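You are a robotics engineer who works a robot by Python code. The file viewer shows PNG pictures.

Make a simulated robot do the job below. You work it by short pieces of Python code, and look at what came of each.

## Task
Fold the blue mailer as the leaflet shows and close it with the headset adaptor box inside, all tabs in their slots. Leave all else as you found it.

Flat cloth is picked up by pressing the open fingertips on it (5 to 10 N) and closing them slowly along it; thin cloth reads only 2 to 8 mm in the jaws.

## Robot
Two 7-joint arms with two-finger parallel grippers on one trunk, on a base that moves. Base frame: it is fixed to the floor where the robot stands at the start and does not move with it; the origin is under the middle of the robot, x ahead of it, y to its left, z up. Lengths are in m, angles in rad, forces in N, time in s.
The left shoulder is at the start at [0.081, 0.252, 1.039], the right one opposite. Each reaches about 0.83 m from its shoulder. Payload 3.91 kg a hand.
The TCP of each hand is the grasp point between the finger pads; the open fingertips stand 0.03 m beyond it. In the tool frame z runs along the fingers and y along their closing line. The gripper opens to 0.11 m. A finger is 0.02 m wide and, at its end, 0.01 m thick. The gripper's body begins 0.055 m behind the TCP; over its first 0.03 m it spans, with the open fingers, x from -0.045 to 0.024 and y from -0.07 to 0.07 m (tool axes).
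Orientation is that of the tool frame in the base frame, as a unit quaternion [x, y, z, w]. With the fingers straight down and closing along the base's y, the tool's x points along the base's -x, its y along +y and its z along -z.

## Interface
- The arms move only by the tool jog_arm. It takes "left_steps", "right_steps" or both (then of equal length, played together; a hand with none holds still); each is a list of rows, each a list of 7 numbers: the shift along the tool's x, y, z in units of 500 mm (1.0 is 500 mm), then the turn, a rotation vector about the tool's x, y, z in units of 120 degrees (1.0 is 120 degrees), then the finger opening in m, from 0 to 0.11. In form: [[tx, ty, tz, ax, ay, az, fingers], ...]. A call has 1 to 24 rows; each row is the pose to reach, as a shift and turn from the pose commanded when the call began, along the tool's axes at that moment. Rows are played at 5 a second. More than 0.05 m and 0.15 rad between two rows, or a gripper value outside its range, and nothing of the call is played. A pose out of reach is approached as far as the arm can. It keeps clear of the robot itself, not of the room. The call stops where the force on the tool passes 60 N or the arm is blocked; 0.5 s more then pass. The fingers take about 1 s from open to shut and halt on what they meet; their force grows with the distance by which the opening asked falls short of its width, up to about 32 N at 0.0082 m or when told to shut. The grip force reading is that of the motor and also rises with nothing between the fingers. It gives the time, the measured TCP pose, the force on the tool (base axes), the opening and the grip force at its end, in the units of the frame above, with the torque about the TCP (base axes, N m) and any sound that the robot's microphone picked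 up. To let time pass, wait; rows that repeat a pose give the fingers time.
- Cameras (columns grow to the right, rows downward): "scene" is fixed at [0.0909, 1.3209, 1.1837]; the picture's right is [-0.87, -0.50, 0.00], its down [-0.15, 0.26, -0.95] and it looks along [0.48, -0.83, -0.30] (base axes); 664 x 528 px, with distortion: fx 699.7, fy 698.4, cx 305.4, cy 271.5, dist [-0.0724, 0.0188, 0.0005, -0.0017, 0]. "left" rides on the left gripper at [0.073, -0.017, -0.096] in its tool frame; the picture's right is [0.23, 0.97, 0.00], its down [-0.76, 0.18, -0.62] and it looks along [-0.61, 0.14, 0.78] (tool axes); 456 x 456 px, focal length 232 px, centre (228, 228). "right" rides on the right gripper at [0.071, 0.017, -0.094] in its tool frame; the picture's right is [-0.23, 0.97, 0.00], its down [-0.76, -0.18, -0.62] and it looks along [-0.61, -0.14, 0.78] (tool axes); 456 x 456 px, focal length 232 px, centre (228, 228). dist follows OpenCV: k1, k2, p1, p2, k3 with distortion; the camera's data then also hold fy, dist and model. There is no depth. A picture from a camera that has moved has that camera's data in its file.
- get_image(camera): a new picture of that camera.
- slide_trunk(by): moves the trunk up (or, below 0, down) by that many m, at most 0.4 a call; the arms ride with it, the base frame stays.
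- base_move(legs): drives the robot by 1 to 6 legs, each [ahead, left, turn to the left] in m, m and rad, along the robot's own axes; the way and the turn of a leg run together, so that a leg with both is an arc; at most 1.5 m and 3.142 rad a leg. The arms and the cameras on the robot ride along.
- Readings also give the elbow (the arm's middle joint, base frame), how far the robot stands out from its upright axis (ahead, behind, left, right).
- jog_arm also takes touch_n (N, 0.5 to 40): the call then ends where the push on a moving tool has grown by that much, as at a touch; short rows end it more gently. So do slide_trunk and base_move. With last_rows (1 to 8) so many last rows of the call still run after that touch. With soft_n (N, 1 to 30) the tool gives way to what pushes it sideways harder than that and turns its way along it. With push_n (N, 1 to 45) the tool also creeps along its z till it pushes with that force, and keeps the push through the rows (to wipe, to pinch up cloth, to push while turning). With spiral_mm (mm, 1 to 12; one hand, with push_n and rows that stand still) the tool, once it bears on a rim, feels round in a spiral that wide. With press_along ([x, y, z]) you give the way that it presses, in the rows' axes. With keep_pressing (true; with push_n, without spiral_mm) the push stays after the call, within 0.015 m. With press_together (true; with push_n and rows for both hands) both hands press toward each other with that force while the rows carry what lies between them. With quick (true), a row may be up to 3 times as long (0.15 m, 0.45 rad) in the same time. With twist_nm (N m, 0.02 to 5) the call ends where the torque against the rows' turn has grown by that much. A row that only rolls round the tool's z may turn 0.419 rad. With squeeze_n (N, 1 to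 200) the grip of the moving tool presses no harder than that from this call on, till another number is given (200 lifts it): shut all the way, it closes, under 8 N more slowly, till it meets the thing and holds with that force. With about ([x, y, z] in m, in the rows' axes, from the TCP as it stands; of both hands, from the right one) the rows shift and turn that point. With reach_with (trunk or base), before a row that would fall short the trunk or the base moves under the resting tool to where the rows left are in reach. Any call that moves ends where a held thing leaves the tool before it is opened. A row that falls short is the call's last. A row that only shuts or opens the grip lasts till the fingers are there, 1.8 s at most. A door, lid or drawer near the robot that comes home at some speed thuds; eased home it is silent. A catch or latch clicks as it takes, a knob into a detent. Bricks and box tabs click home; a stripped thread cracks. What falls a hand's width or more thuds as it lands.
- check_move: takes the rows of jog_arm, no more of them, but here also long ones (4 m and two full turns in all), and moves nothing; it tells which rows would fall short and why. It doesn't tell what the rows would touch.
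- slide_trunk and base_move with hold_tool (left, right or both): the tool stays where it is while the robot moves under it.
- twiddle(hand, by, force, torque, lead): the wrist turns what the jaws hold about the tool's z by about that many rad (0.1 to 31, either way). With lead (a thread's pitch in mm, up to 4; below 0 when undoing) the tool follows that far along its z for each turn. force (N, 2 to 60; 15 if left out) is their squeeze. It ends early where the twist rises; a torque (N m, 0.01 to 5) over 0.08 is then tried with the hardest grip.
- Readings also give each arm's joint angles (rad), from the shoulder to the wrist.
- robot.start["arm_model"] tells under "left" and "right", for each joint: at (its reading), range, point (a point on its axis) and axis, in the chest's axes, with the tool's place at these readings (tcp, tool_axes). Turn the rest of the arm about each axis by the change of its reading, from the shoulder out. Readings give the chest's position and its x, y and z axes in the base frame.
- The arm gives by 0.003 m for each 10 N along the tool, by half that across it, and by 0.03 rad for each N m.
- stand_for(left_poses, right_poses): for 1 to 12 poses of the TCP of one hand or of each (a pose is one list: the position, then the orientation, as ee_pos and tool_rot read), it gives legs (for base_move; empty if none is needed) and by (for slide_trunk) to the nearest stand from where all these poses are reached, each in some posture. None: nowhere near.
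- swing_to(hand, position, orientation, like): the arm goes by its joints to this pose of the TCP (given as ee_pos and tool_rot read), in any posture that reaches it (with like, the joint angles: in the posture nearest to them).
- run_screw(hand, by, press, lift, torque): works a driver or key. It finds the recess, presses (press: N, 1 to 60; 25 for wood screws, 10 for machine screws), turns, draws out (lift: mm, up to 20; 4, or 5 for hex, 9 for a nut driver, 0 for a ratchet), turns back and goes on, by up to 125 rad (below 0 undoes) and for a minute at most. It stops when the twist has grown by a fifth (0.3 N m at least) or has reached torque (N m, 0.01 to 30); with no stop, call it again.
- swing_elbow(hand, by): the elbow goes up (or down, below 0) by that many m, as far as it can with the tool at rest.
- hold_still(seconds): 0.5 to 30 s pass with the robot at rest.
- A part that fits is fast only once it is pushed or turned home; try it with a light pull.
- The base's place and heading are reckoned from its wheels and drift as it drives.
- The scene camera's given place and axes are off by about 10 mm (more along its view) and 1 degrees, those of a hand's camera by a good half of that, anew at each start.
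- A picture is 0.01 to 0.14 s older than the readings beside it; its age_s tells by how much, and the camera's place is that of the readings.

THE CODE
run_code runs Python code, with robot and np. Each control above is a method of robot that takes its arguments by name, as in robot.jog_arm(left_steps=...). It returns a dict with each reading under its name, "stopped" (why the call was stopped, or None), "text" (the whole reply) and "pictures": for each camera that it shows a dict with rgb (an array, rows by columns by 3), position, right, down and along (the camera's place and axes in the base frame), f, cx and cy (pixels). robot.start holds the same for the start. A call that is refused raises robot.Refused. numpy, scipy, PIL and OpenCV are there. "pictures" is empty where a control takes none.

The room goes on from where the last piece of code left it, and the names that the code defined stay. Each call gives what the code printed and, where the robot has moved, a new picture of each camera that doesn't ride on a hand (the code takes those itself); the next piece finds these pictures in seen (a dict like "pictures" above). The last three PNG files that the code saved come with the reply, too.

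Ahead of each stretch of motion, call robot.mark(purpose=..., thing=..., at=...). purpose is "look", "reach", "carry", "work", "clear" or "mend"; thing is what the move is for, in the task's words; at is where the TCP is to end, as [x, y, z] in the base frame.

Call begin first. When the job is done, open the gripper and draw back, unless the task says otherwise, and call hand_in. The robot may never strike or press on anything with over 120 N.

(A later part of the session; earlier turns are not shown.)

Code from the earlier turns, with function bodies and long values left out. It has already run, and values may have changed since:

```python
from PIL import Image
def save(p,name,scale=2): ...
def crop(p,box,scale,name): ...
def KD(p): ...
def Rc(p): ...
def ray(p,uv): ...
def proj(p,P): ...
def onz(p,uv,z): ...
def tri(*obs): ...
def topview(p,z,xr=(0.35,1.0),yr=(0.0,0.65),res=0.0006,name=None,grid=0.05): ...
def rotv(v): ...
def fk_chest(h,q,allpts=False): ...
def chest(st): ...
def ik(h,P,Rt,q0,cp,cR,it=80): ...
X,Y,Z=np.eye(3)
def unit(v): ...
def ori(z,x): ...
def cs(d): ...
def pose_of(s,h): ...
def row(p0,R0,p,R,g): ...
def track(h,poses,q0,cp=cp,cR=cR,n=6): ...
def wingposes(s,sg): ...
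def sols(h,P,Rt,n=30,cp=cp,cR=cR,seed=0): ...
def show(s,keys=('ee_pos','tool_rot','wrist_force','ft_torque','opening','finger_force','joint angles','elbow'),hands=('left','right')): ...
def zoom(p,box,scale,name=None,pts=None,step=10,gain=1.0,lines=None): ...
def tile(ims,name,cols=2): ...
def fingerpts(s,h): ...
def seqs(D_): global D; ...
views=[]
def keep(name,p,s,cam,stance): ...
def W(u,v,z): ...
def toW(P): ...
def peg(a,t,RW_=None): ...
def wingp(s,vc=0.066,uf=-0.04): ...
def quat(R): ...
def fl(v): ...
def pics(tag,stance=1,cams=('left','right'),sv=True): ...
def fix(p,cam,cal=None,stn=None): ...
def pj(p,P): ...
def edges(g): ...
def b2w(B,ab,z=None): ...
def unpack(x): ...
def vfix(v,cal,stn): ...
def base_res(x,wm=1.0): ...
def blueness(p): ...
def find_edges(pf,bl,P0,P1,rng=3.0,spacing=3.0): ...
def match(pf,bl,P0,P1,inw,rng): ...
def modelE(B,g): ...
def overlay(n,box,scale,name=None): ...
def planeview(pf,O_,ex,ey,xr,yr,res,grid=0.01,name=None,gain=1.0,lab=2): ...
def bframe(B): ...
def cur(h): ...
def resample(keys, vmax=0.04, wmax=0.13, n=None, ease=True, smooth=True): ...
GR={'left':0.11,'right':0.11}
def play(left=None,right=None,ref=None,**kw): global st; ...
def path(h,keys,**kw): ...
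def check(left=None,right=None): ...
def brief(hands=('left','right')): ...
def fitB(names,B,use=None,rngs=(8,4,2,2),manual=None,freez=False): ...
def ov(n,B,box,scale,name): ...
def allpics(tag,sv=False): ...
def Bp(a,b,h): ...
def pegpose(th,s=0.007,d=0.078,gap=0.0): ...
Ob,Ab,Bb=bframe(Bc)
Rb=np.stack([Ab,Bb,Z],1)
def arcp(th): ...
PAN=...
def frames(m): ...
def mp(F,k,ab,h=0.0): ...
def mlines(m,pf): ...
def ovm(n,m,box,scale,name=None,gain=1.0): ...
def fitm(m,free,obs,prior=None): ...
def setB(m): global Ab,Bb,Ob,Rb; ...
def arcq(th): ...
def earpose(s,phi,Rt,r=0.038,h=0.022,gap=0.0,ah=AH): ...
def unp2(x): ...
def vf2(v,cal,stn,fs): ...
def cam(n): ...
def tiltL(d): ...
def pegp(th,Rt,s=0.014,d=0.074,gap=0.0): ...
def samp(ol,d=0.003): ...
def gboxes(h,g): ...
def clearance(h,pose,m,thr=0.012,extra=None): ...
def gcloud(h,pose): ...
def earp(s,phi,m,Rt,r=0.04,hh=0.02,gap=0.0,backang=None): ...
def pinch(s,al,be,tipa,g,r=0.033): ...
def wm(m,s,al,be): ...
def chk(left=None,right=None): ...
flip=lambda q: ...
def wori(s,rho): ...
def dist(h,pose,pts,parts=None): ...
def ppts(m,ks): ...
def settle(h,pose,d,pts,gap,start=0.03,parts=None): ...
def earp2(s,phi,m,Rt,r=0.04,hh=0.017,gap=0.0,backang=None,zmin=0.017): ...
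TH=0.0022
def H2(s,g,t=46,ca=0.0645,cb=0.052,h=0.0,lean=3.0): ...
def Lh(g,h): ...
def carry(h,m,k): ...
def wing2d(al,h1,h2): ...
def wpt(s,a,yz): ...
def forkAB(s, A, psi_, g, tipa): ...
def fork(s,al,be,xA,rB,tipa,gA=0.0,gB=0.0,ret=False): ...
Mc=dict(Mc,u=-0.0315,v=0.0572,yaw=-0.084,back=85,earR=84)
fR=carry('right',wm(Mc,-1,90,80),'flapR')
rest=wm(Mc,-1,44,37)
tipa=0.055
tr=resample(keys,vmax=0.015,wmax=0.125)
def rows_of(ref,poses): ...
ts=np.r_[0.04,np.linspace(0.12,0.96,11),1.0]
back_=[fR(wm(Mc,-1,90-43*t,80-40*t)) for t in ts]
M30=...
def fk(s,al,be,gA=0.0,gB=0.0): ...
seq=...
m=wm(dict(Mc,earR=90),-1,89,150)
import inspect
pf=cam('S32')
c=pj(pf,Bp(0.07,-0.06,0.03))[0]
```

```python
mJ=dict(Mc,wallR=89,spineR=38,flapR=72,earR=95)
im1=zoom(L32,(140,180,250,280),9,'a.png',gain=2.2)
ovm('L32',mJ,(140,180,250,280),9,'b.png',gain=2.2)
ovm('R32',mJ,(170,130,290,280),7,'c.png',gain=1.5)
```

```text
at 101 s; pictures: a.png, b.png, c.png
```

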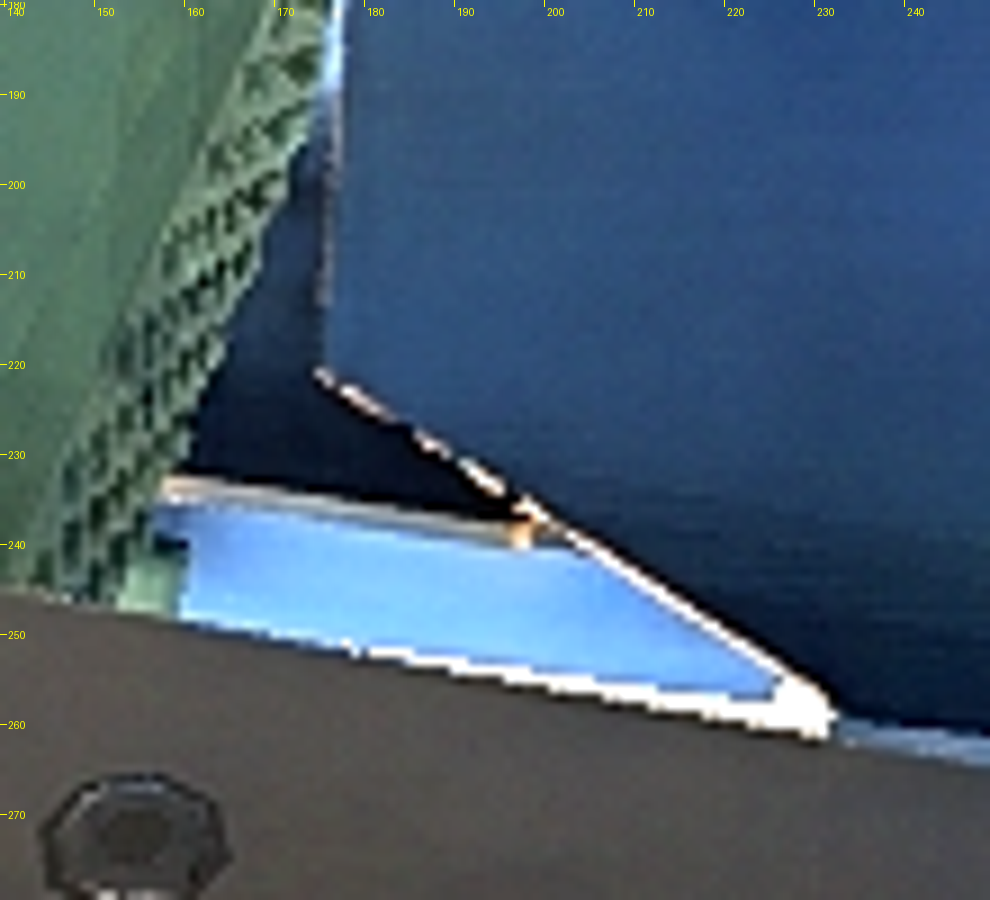

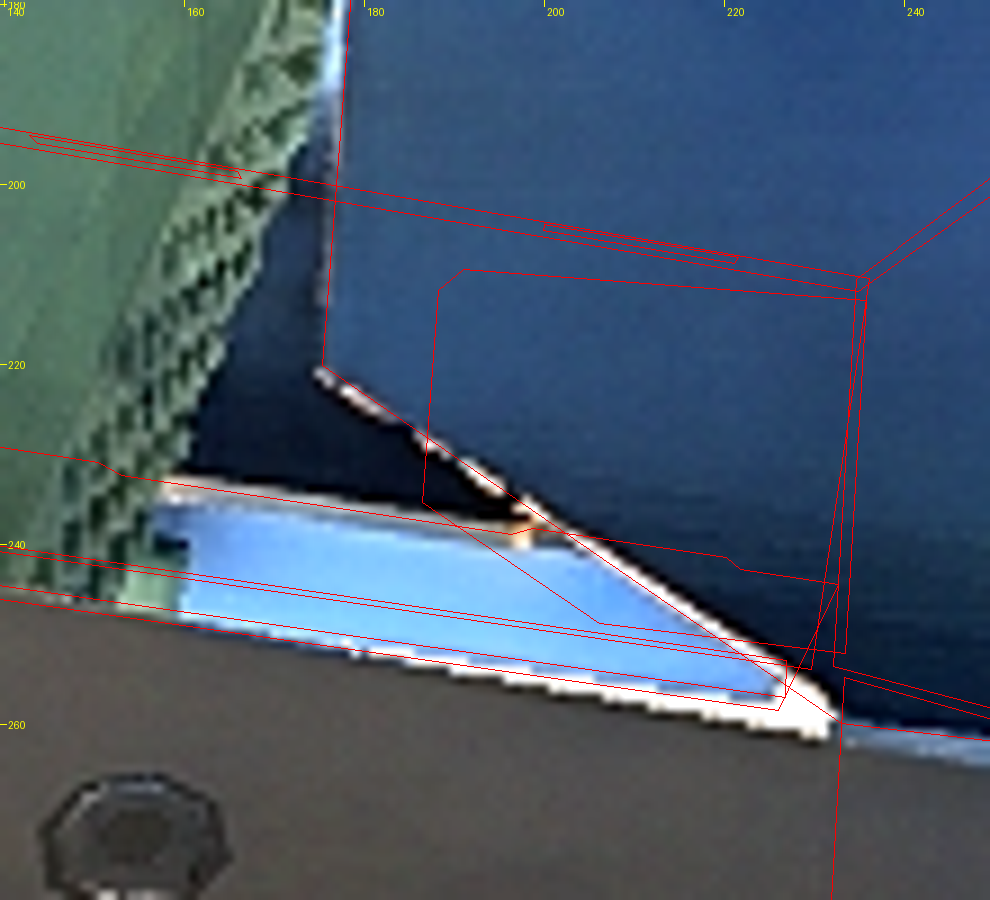

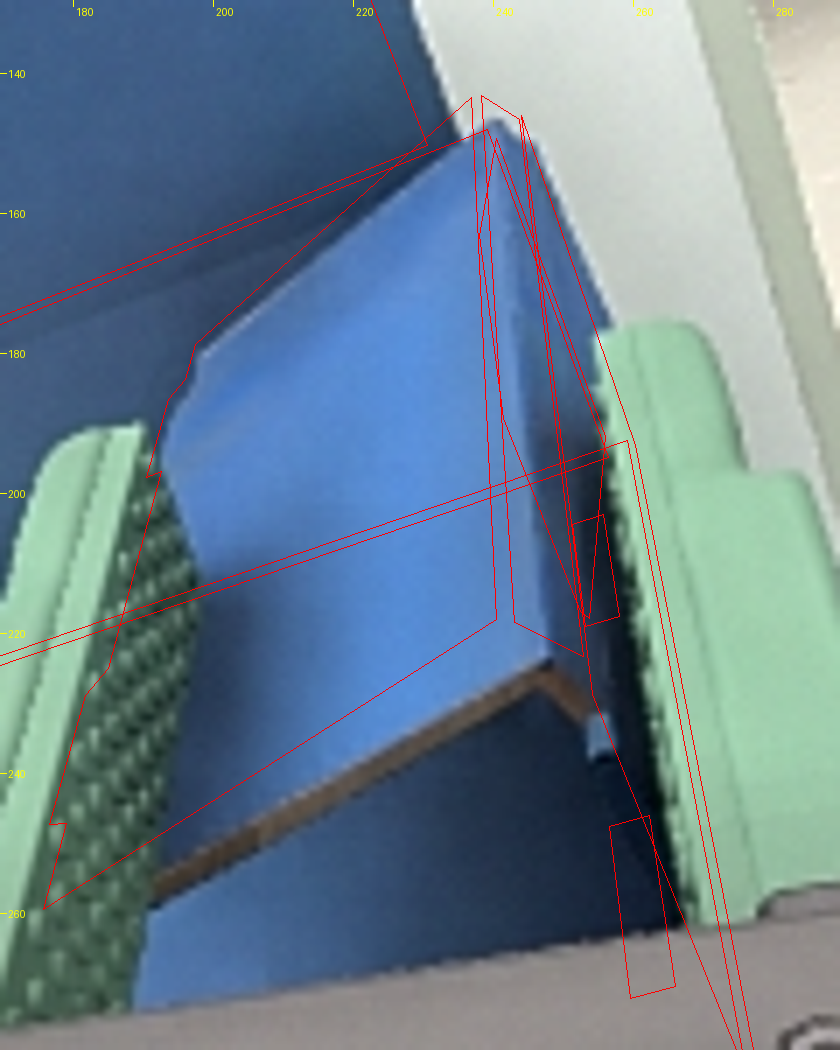

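```python
def avg(camn,n=6):
    return np.mean([robot.get_image(camera=camn)['pictures'][camn]['rgb'].astype(float) for i in range(n)],0)
aL=avg('left',8);aR=avg('right',8);aS=avg('scene',8)
def enh(a,box,scale,name,lo=None,hi=None,ch=2):
    g=a[...,ch] if ch is not None else a.mean(2)
    sub=g[box[1]:box[3],box[0]:box[2]]
    lo=np.percentile(sub,1) if lo is None else lo;hi=np.percentile(sub,60) if hi is None else hi
    b=np.clip((g-lo)/(hi-lo),0,1)*255
    return zoom(np.dstack([b]*3),box,scale,name)
enh(aL,(150,190,240,265),11,'a.png',lo=5,hi=60)
enh(aR,(170,200,290,280),8,'b.png',lo=10,hi=140)
enh(aS,(430,200,530,260),9,'c.png',lo=10,hi=90)
```

```text
at 105 s; pictures: a.png, b.png, c.png
```

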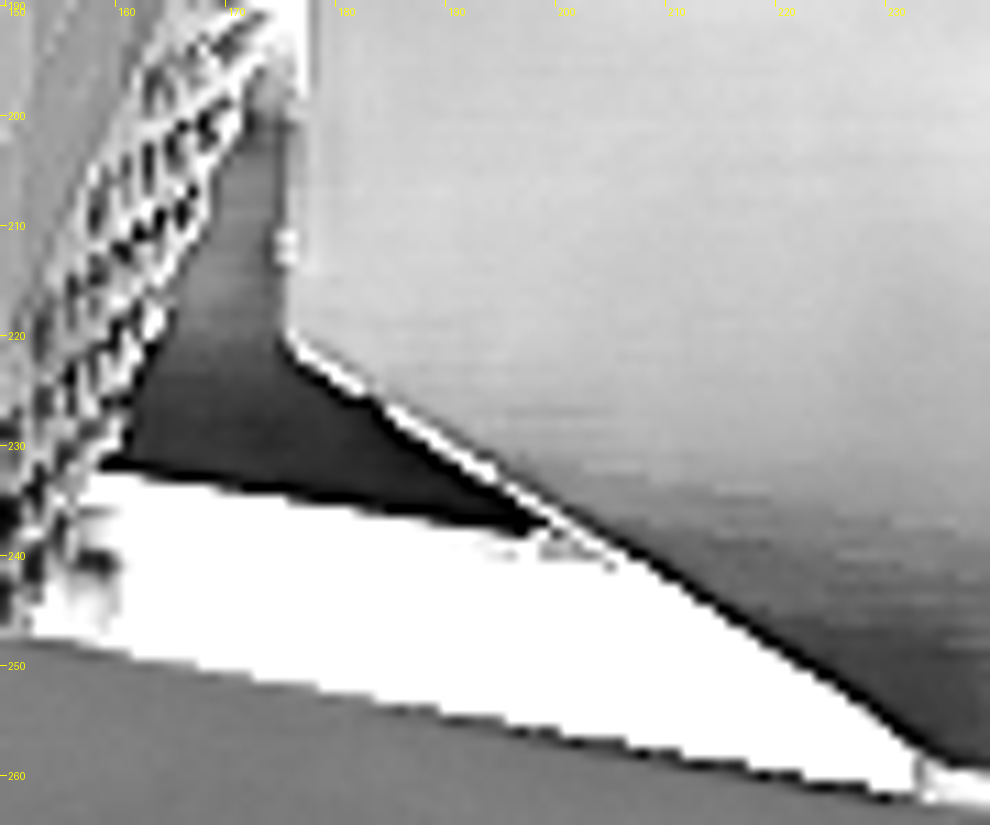

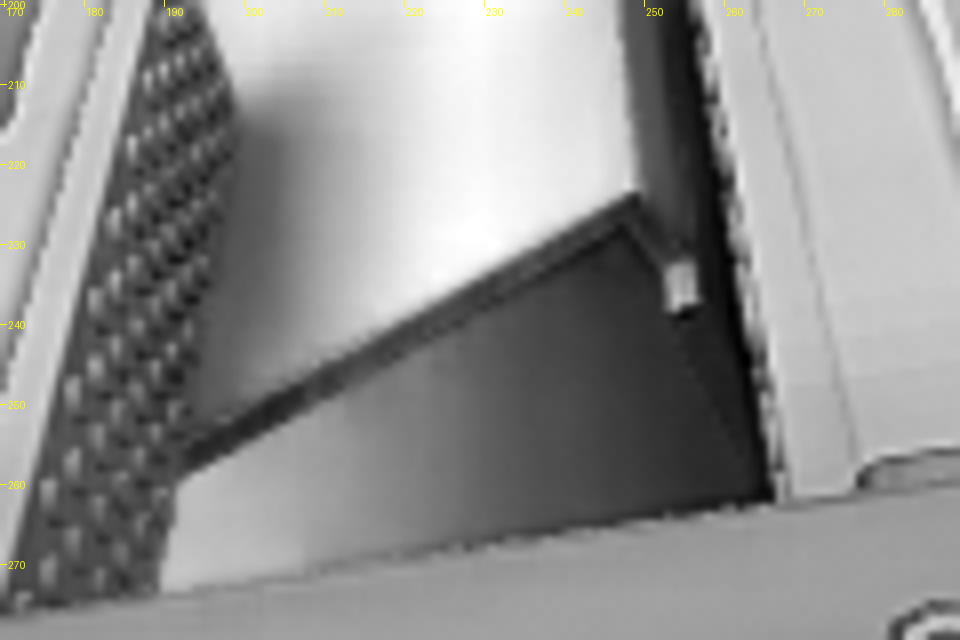

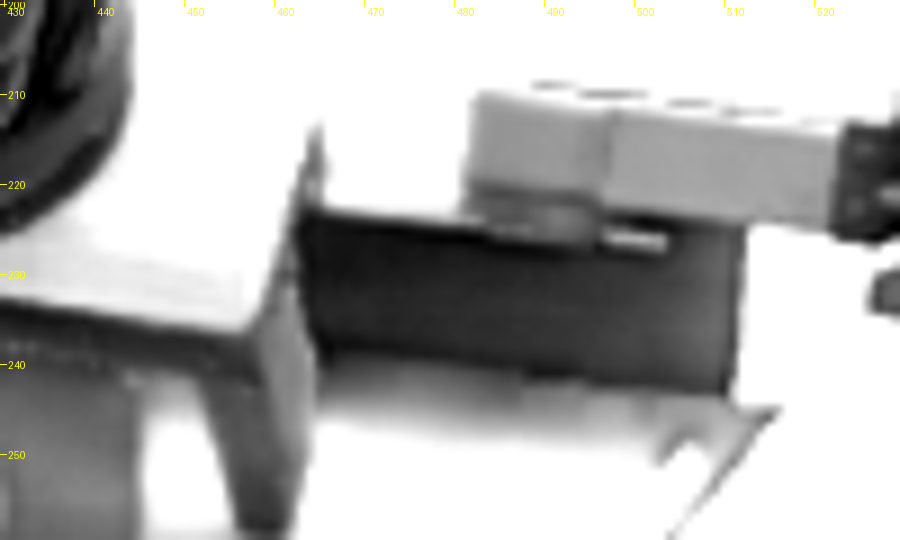

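```python
obs=[('R32','flapR',(0.0135,-0.1525),(248.5,223.5),-TH),('R32','flapR',(0.132,-0.1525),(239.5,147),-TH),('R32','flapR',(0.129,-0.2036),(197.5,180),-TH),
('R32','wallR',(0.0092,-0.1465),(256,238),-TH),('R32','spineR',(0.013,-0.1465),(255.5,232),-TH),('R32','wallR',(0.136,-0.1465),(245,150),-TH),
('L32','flapR',(0.095,-0.2066),(198,237.5),-TH/2),
('S32','flapR',(0.03,-0.2066),(503.5,226.5),-TH/2),('S32','flapR',(0.05,-0.2066),(497,226),-TH/2),('S32','wallR',(0.0092,-0.0937),(510.5,243.5),0),('S32','base',(0,-0.094),(516.5,244.5),0)]
mJ2=fitm(mJ,['u','v','yaw','wallR','spineR','flapR'],obs,prior={'u':(Mc['u'],0.001),'v':(Mc['v'],0.001),'yaw':(Mc['yaw'],0.01)})
for back in(85,):
  for ear in(90,95,100,105,110,115,120):
    F=frames(dict(mJ2,back=back,earR=ear))
    out=[]
    for ab in[(0.1852,-0.09),(0.183,-0.123),(0.169,-0.1465)]:
        P=mp(F,'earR',ab,0);Rf,tf=F['flapR'];q=Rf.T@(P-tf);out.append(np.round([q[1]+0.1525,q[2]],4))
    print(back,ear,out)
ovm('S32',dict(mJ2,earR=110),(430,195,530,260),9,'c.png',gain=2)
ovm('R32',dict(mJ2,earR=110),(170,130,290,280),7,'b.png',gain=1.5)
ovm('L32',dict(mJ2,earR=110),(140,180,250,280),9,'a.png',gain=2.2)
```

```text
{'u': -0.0363, 'v': 0.0611, 'yaw': -0.0761, 'wallR': 88.7, 'spineR': 6.7, 'flapR': 102.7} res [-1.6 -1.2  0.2 -3.5  0.8 -0.7  0.3 -0.7  0.   0.2 -0.7 -1.5 -7.   0.5 -4.5  1.3 -9.3  0.5  3.8  2.1  3.1  1.  -7.4  0.3  0.4]
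85 90 [array([-0.0079,  0.0055]), array([-0.0076,  0.0049]), array([-0.0114,  0.0162])]
85 95 [array([-0.0079,  0.0055]), array([-0.0104,  0.004 ]), array([-0.016 ,  0.0147])]
85 100 [array([-0.0078,  0.0056]), array([-0.0131,  0.0032]), array([-0.0207,  0.0132])]
85 105 [array([-0.0078,  0.0056]), array([-0.0158,  0.0023]), array([-0.0253,  0.0118])]
85 110 [array([-0.0078,  0.0056]), array([-0.0184,  0.0016]), array([-0.0298,  0.0105])]
85 115 [array([-0.0078,  0.0056]), array([-0.0209,  0.0009]), array([-0.0341,  0.0092])]
85 120 [array([-0.0077,  0.0056]), array([-0.0233,  0.0002]), array([-0.0383,  0.0081])]
at 105 s; pictures: c.png, b.png, a.png
```

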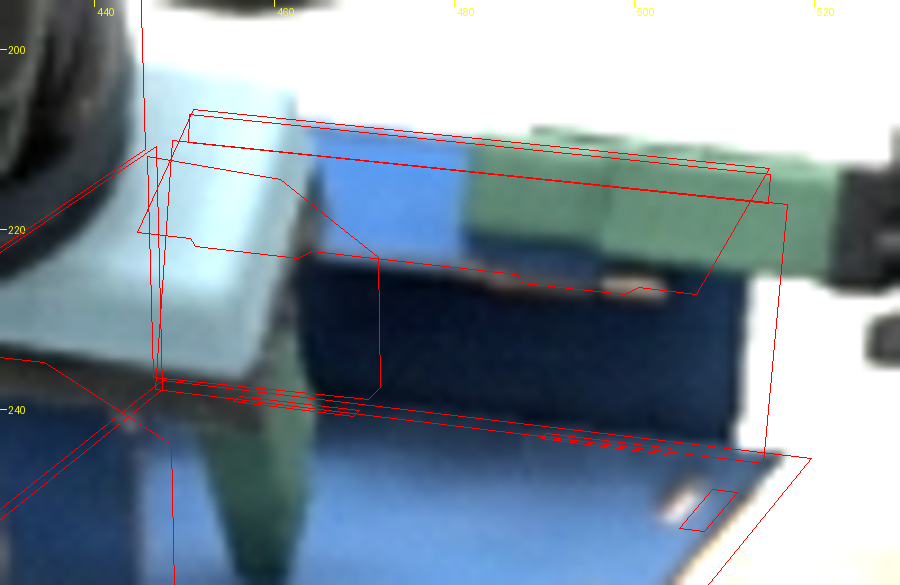

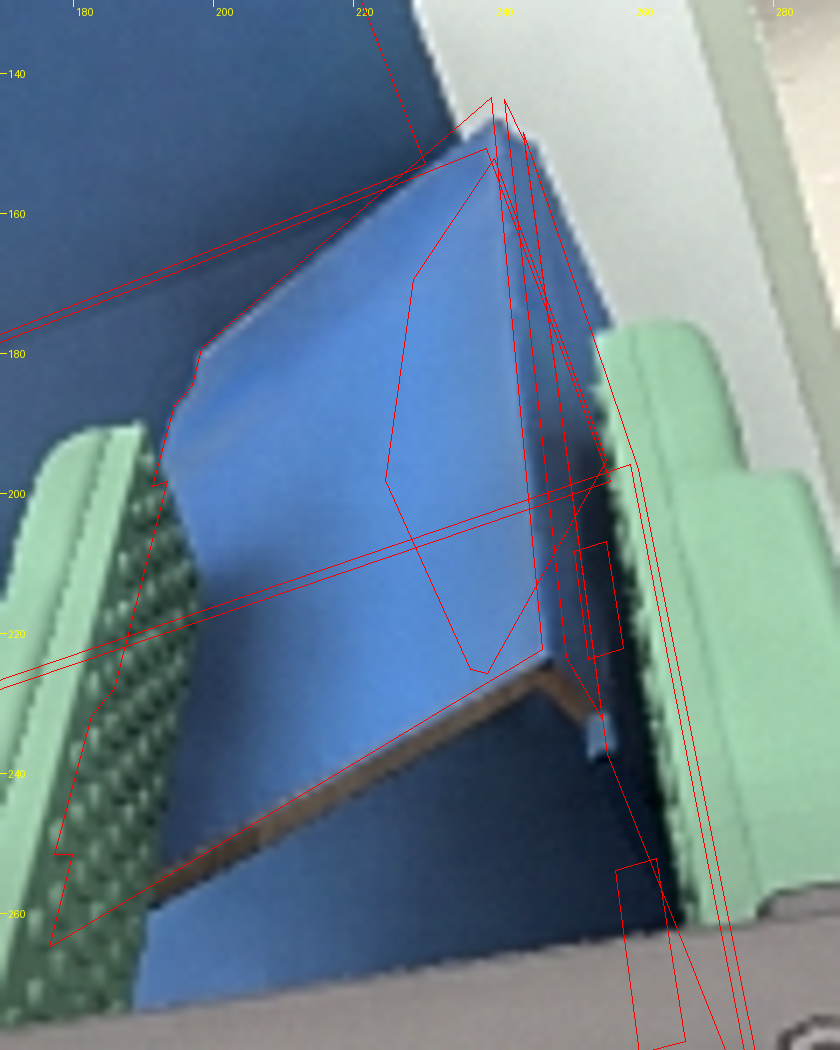

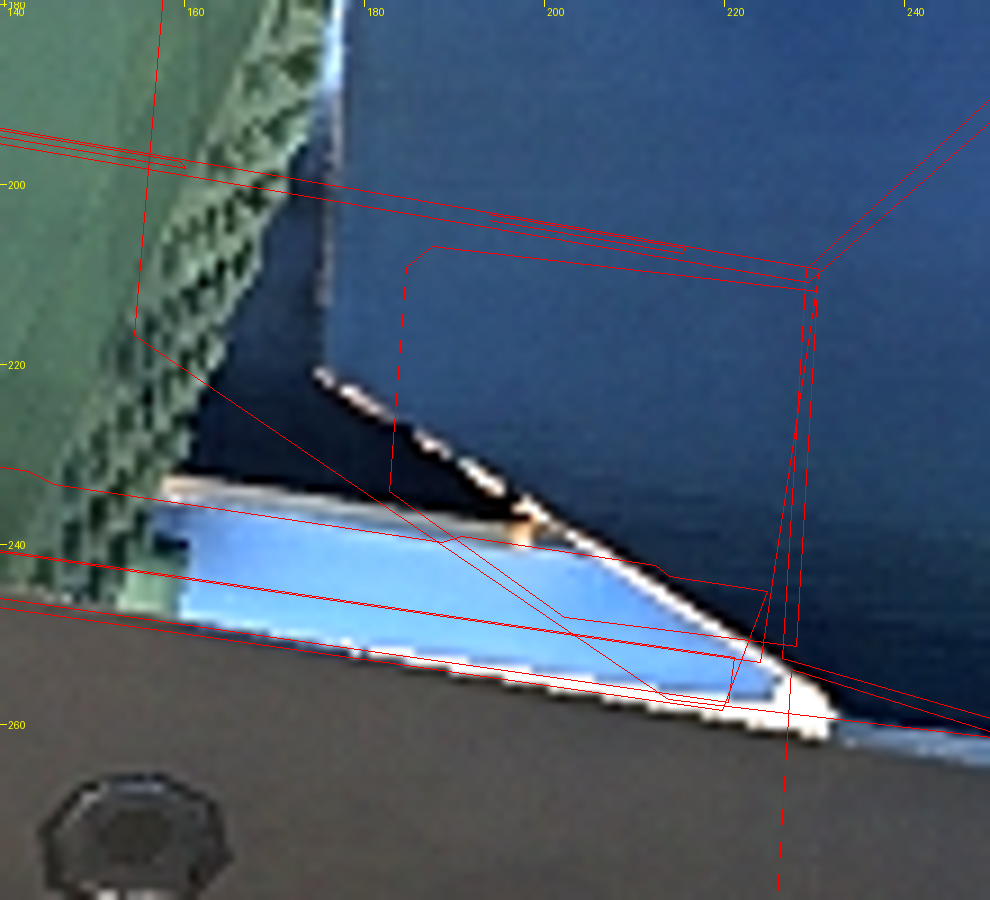

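```python
def bco(P): return Rb.T@(P-Ob)
def show(po,tag=''):
    p,R,g=po;e=Rb.T@R[:,1];print(tag,'abh',np.round(bco(p),4),'y',np.round(e,3),'g',round(g,4),'padA',np.round(bco(p+R[:,1]*g/2),4),'padB',np.round(bco(p-R[:,1]*g/2),4))
show(cur('right'),'meas');show(seq[-1],'cmd')
for al,be in[(89,150),(89,130),(89,110),(82,110),(82,90),(82,100),(83,125),(85,140),(87,155),(88,170),(90,180)]: show(fk(-1,al,be),(al,be))
print(GR)
print([ (v['name']) for v in views][-15:])
```

```text
meas abh [ 0.0283 -0.0767  0.0507] y [ 0.005 -0.985 -0.17 ] g 0.0417 padA [ 0.0284 -0.0972  0.0472] padB [ 0.0282 -0.0561  0.0542]
cmd abh [ 0.0285 -0.0824  0.0284] y [-0.    -0.994 -0.11 ] g 0.0278 padA [ 0.0285 -0.0962  0.0269] padB [ 0.0285 -0.0686  0.0299]
(89, 150) abh [ 0.0285 -0.0824  0.0284] y [-0.    -0.994 -0.11 ] g 0.0278 padA [ 0.0285 -0.0962  0.0269] padB [ 0.0285 -0.0686  0.0299]
(89, 130) abh [ 0.0285 -0.0786  0.0336] y [ 0.    -0.963 -0.271] g 0.04 padA [ 0.0285 -0.0979  0.0282] padB [ 0.0285 -0.0594  0.039 ]
(89, 110) abh [ 0.0285 -0.0772  0.0404] y [ 0.    -0.893 -0.451] g 0.0503 padA [ 0.0285 -0.0997  0.029 ] padB [ 0.0285 -0.0548  0.0517]
(82, 110) abh [ 0.0285 -0.0824  0.0421] y [-0.    -0.831 -0.556] g 0.0503 padA [ 0.0285 -0.1033  0.0281] padB [ 0.0285 -0.0615  0.0561]
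(82, 90) abh [ 0.0285 -0.0847  0.049 ] y [-0.    -0.701 -0.713] g 0.0581 padA [ 0.0285 -0.1051  0.0283] padB [ 0.0285 -0.0643  0.0698]
(82, 100) abh [ 0.0285 -0.0833  0.0456] y [ 0.    -0.77  -0.638] g 0.0545 padA [ 0.0285 -0.1042  0.0282] padB [ 0.0285 -0.0623  0.063 ]
(83, 125) abh [ 0.0285 -0.0818  0.0366] y [-0.    -0.912 -0.41 ] g 0.0428 padA [ 0.0285 -0.1013  0.0279] padB [ 0.0285 -0.0623  0.0454]
(85, 140) abh [ 0.0285 -0.0826  0.0316] y [ 0.    -0.966 -0.257] g 0.034 padA [ 0.0285 -0.099   0.0272] padB [ 0.0285 -0.0662  0.036 ]
(87, 155) abh [ 0.0285 -0.0846  0.0278] y [-0.    -0.994 -0.107] g 0.0246 padA [ 0.0285 -0.0968  0.0264] padB [ 0.0285 -0.0724  0.0291]
(88, 170) abh [ 0.0285 -0.0884  0.0255] y [-0.    -1.    -0.001] g 0.0154 padA [ 0.0285 -0.0961  0.0255] padB [ 0.0285 -0.0806  0.0255]
(90, 180) abh [ 0.0285 -0.0907  0.0248] y [ 0.    -1.     0.023] g 0.0087 padA [ 0.0285 -0.095   0.0249] padB [ 0.0285 -0.0864  0.0247]
{'left': 0.06965768356784457, 'right': 0.027761458074284824}
['L28', 'R28', 'S28', 'L29', 'R29', 'S29', 'L30', 'R30', 'S30', 'L31', 'R31', 'S31', 'L32', 'R32', 'S32']
at 105 s; pictures: none, as the robot has not moved
```

```python
ims=[zoom(cam(n),(60,60,400,330),1.5,step=40,gain=1.5) for n in['R25','R26','R27','R28','R29','R30']]
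Wd,Hh=ims[0].size;T=Image.new('RGB',(Wd*3,Hh*2))
for i,im in enumerate(ims): T.paste(im,((i%3)*Wd,(i//3)*Hh))
T.save('a.png')
print(views[-1].keys())
```

```text
dict_keys(['name', 'p', 's', 'cam', 'stance'])
at 105 s; pictures: a.png
```

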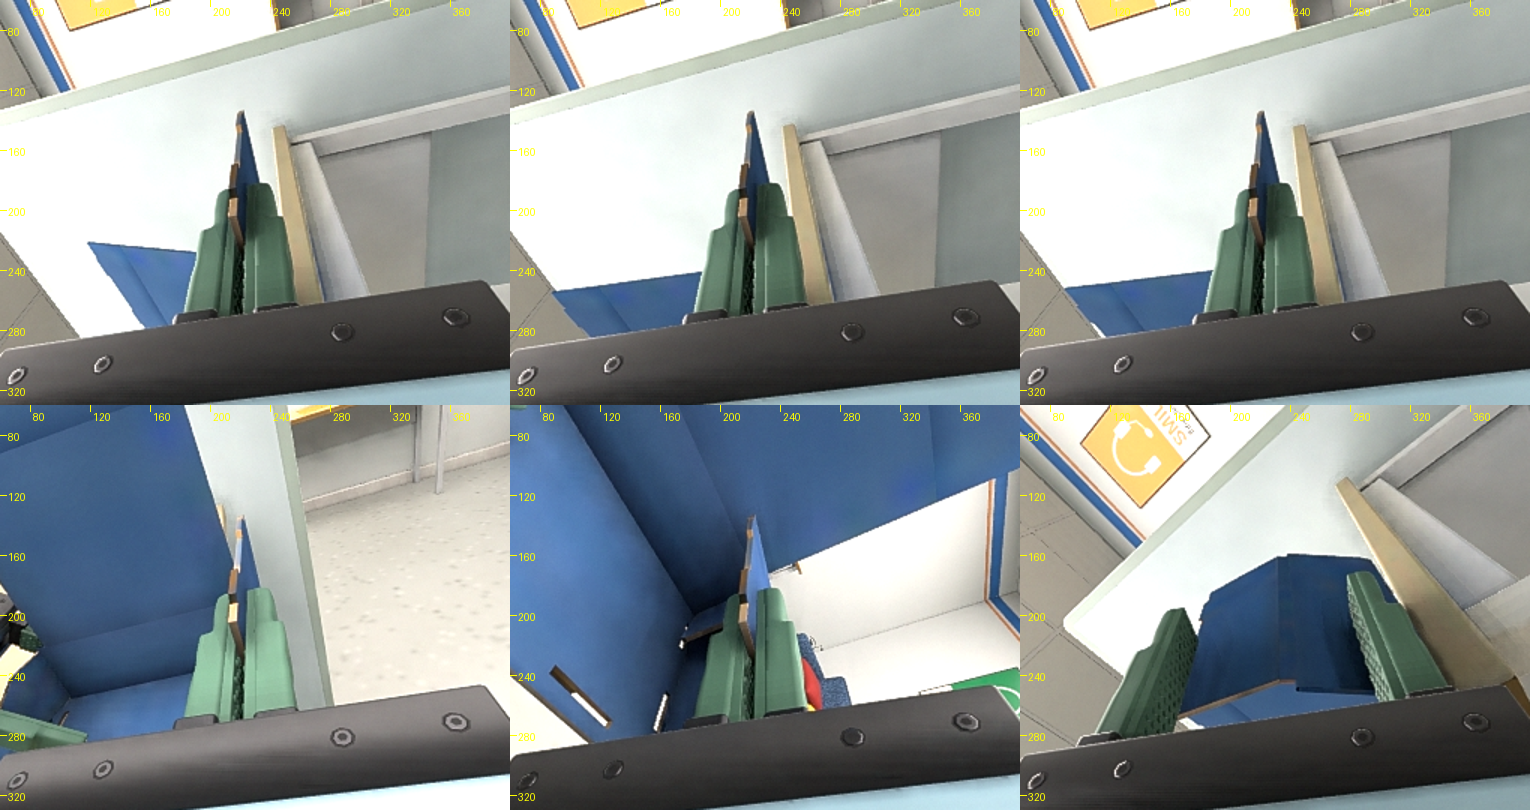

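```python
zoom(cam('R29'),(130,130,270,290),6.5,'a.png',gain=3)
v=[w for w in views if w['name']=='R29'][-1];p,R=pose_of(v['s'],'right');print(bco(p),Rb.T@R[:,0],v['s']['right_wrist_force'],v['s']['right_ft_torque'])
m29=dict(Mc,wallR=90,spineR=40,flapR=40,earR=104)
ovm('R29',m29,(130,130,270,290),6.5,'b.png',gain=3)
```

```text
[ 0.0271 -0.0646  0.0603] [0.0043 0.9855 0.1696] [1.6, -0.7, -2.2] [0.11, -0.31, -0.35]
at 105 s; pictures: a.png, b.png
```

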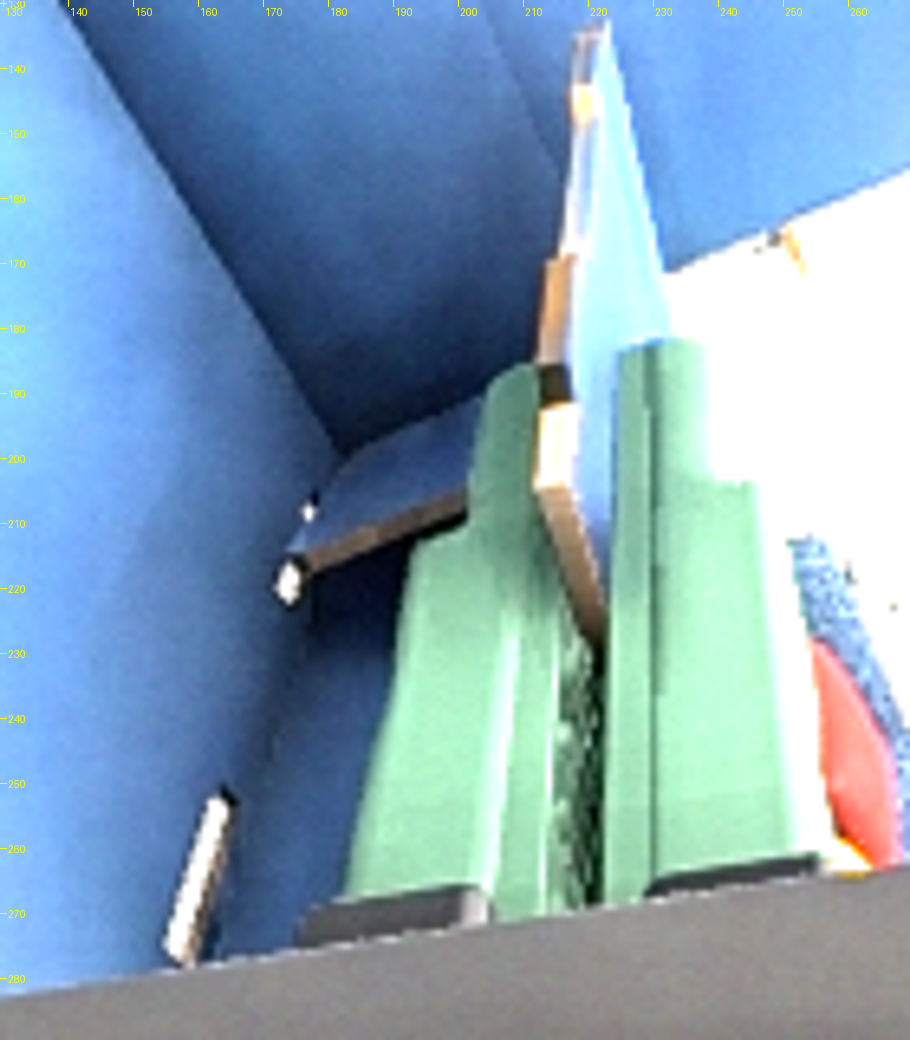

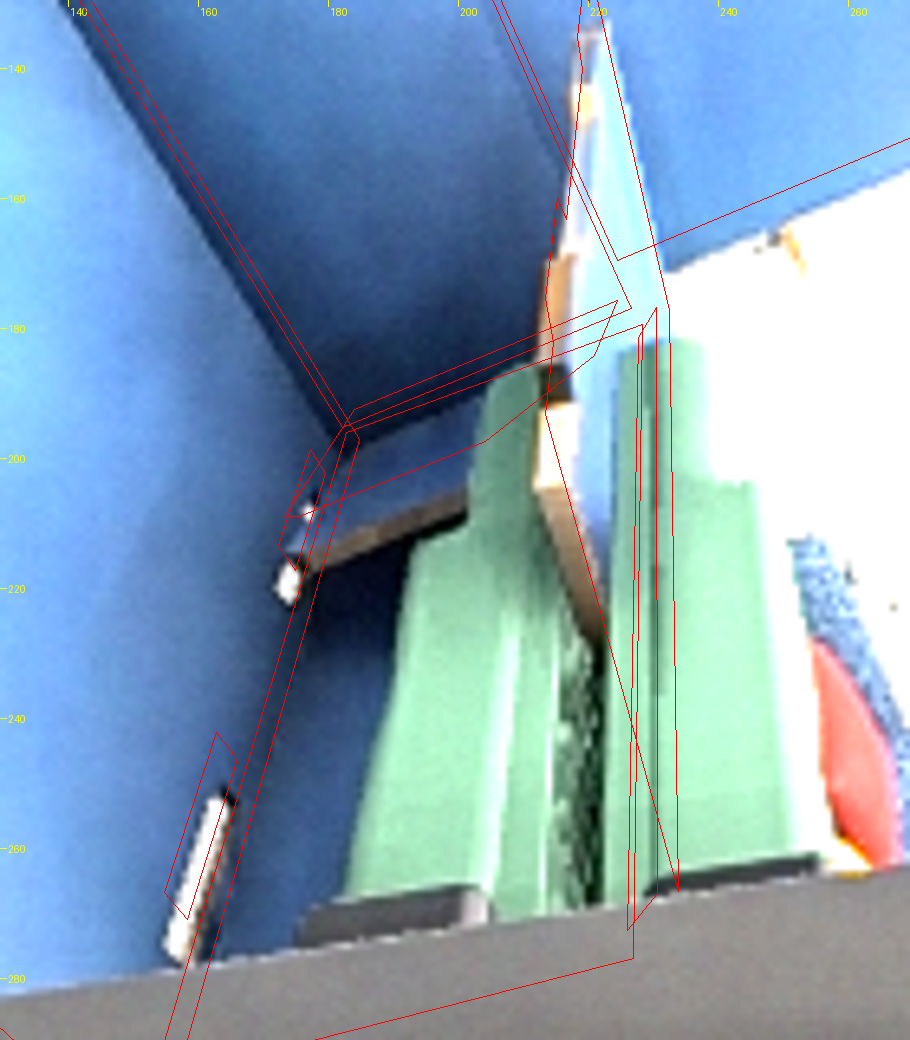

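```python
c0=seq[-1];pm,Rm,gm=cur('right');tgt=fk(-1,82,92)
k1=(c0[0]+Z*0.018+Bb*0.001,c0[1],0.046)
sq=resample([c0,k1,tgt],vmax=0.012,wmax=0.12)
print(len(sq))
robot.mark(purpose='mend',thing='right roll-over flap of the blue mailer',at=[float(x) for x in tgt[0]])
play(right=sq,ref={'right':c0});seq=sq
brief();allpics('33');show(cur('right'),'meas');show(tgt,'cmd')
zoom(R33,(60,60,400,330),3,'a.png',step=20,gain=1.5)
zoom(L33,(140,170,260,280),8,'b.png',gain=2.2)
zoom(S33,(430,185,530,260),9,'c.png',gain=2)
```

```text
9
t 107.8 stopped None {}
  left W [0.0837 0.1148 0.8812] z [-0.0321 -0.7328 -0.6797] F(W) [ 0.0231  0.1987 19.8   ] T [-0.31, 0.8, -0.06] open 0.0693 grip 0.9 q [ 1.95  0.38 -2.21  1.23 -0.23  0.66  1.48]
  right W [-0.0078 -0.0262  0.9053] z [ 0.9969 -0.0784  0.0014] F(W) [-1.9346 -4.5064  0.7   ] T [-0.09, 0.07, -0.02] open 0.0581 grip 2.2 q [ 0.78  0.43 -1.24  1.93 -1.02 -1.34 -0.88]
meas abh [ 0.0281 -0.085   0.05  ] y [ 0.002 -0.72  -0.694] g 0.0581 padA [ 0.0281 -0.1059  0.0298] padB [ 0.028  -0.0641  0.0702]
cmd abh [ 0.0285 -0.0844  0.0484] y [-0.    -0.716 -0.699] g 0.0575 padA [ 0.0285 -0.1049  0.0283] padB [ 0.0285 -0.0638  0.0684]
at 108 s; pictures: scene, a.png, b.png, c.png
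```

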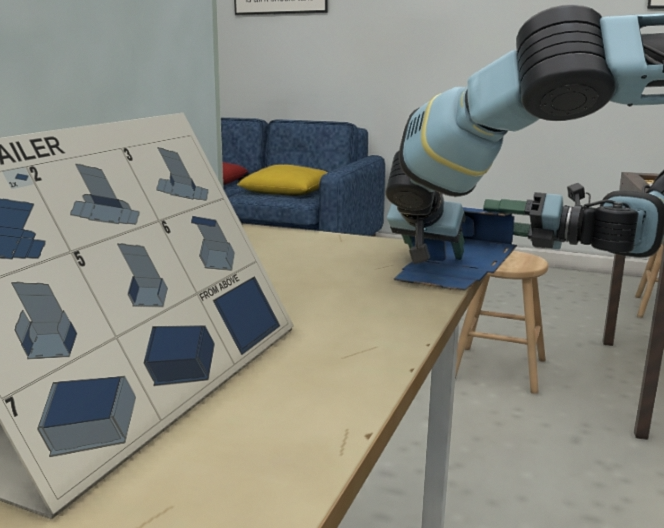

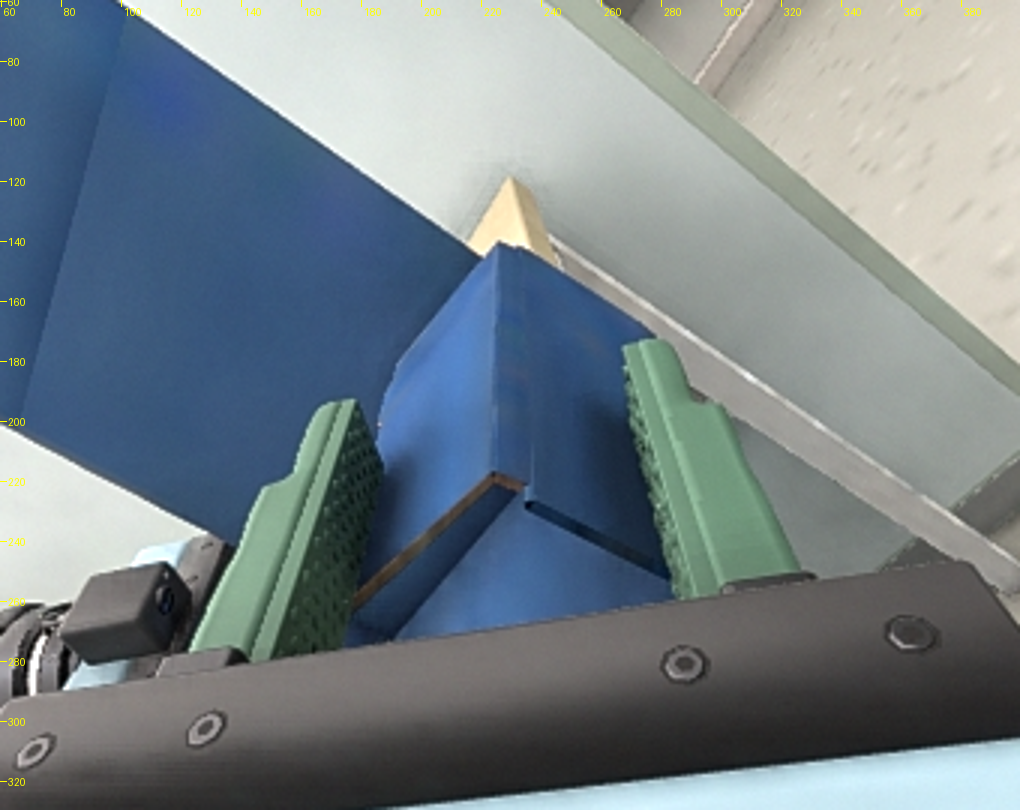

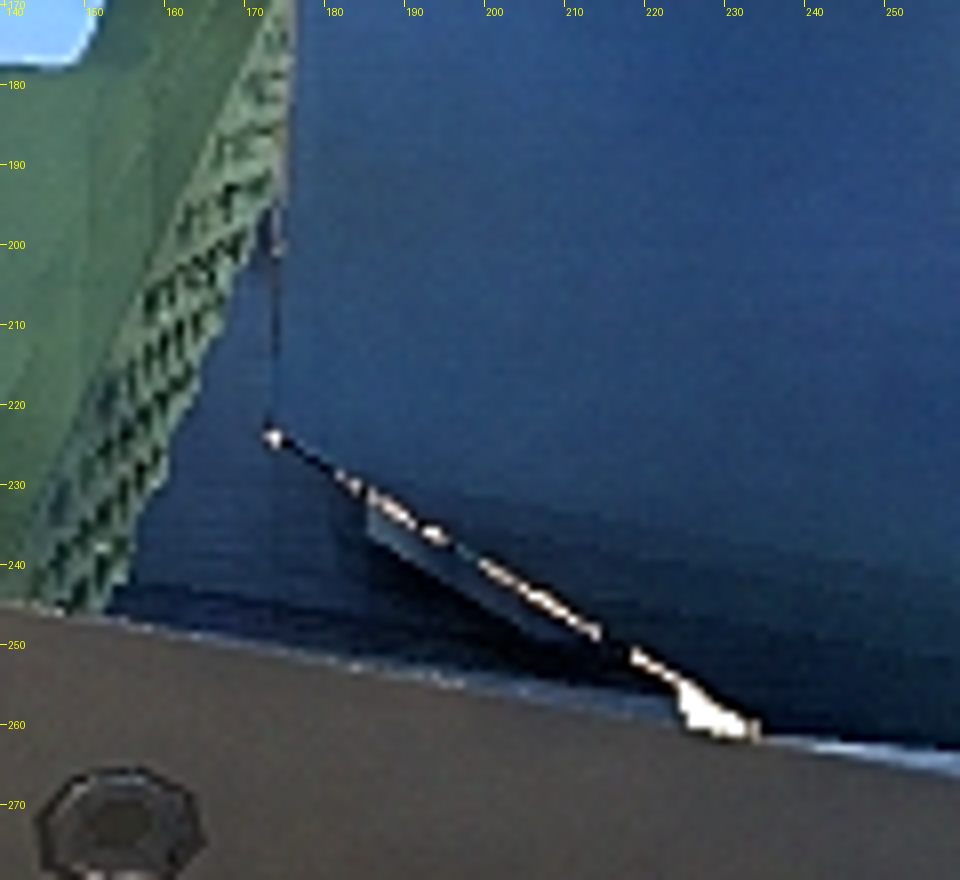

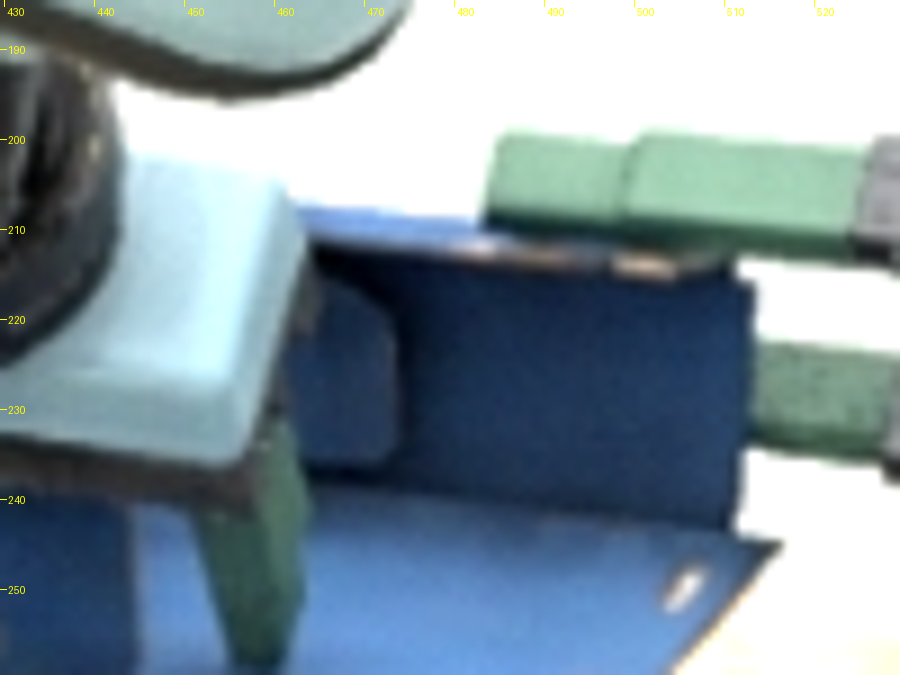

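```python
m33=dict(Mc,wallR=82,spineR=46,flapR=46,earR=87)
ovm('R33',m33,(150,120,310,290),6,'a.png',gain=1.5)
ovm('L33',m33,(20,40,456,280),2.6,'b.png',gain=2.2)
ovm('S33',m33,(390,195,530,295),7,'c.png',gain=2)
```

```text
at 108 s; pictures: a.png, b.png, c.png
```

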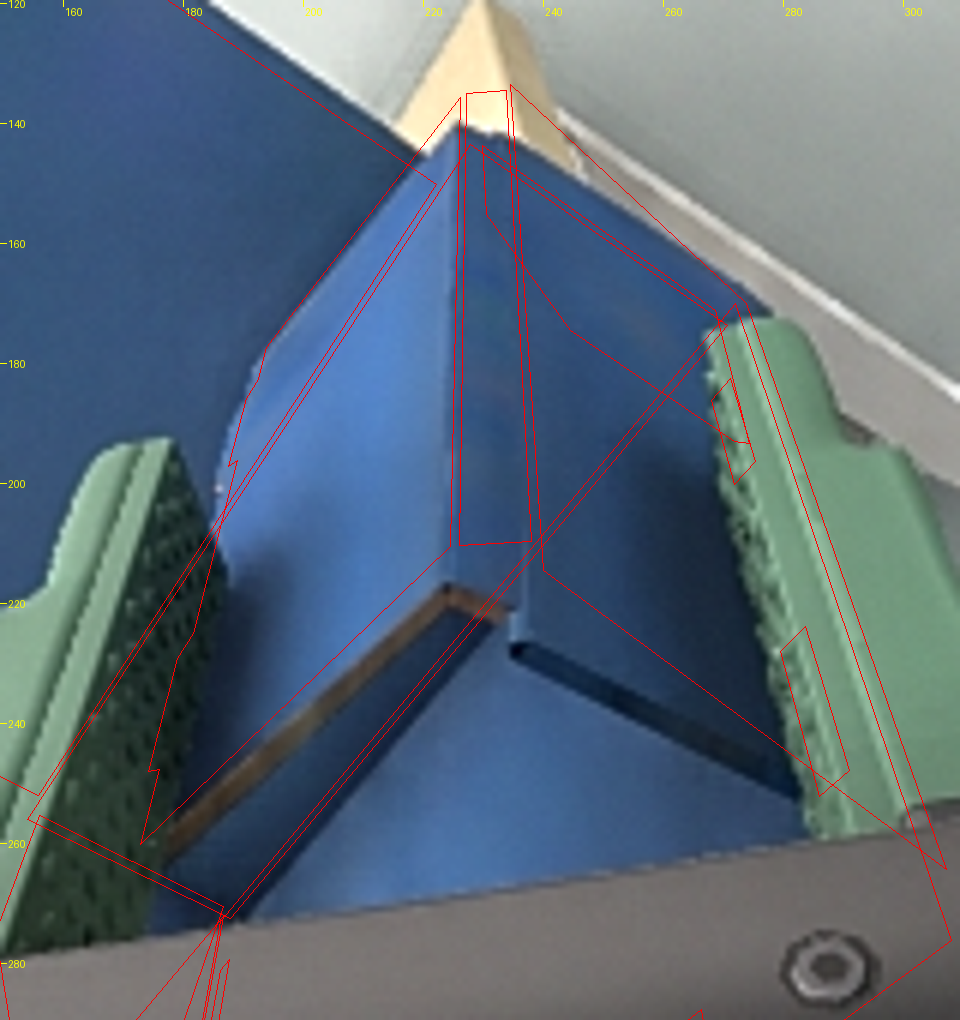

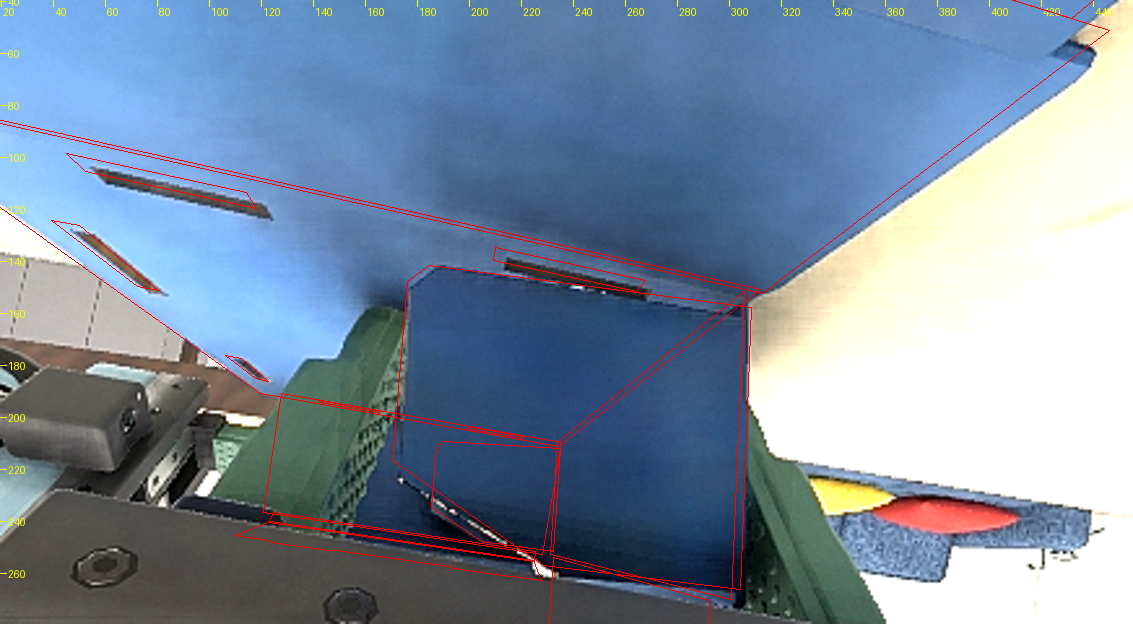

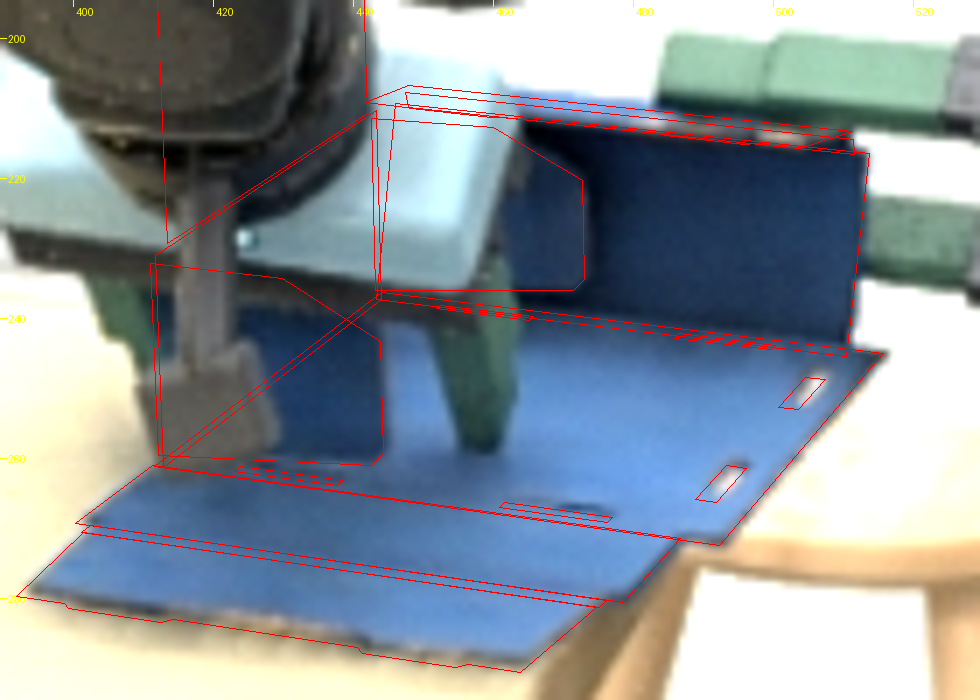

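```python
zoom(L33,(40,90,140,170),10,'a.png',gain=1.8)
zoom(L33,(195,125,315,180),9,'b.png',gain=2.2)
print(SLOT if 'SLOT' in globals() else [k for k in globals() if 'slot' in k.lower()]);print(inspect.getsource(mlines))
```

```text
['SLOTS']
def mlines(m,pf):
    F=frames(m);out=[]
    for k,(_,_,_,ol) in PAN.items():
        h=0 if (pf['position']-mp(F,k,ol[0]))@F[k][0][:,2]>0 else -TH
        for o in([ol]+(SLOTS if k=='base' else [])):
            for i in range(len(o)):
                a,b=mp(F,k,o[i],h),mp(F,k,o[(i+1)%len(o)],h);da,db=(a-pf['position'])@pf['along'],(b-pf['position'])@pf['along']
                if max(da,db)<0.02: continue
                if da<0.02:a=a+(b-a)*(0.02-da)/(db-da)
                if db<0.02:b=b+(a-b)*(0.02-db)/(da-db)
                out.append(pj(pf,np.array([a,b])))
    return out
at 108 s; pictures: a.png, b.png
```

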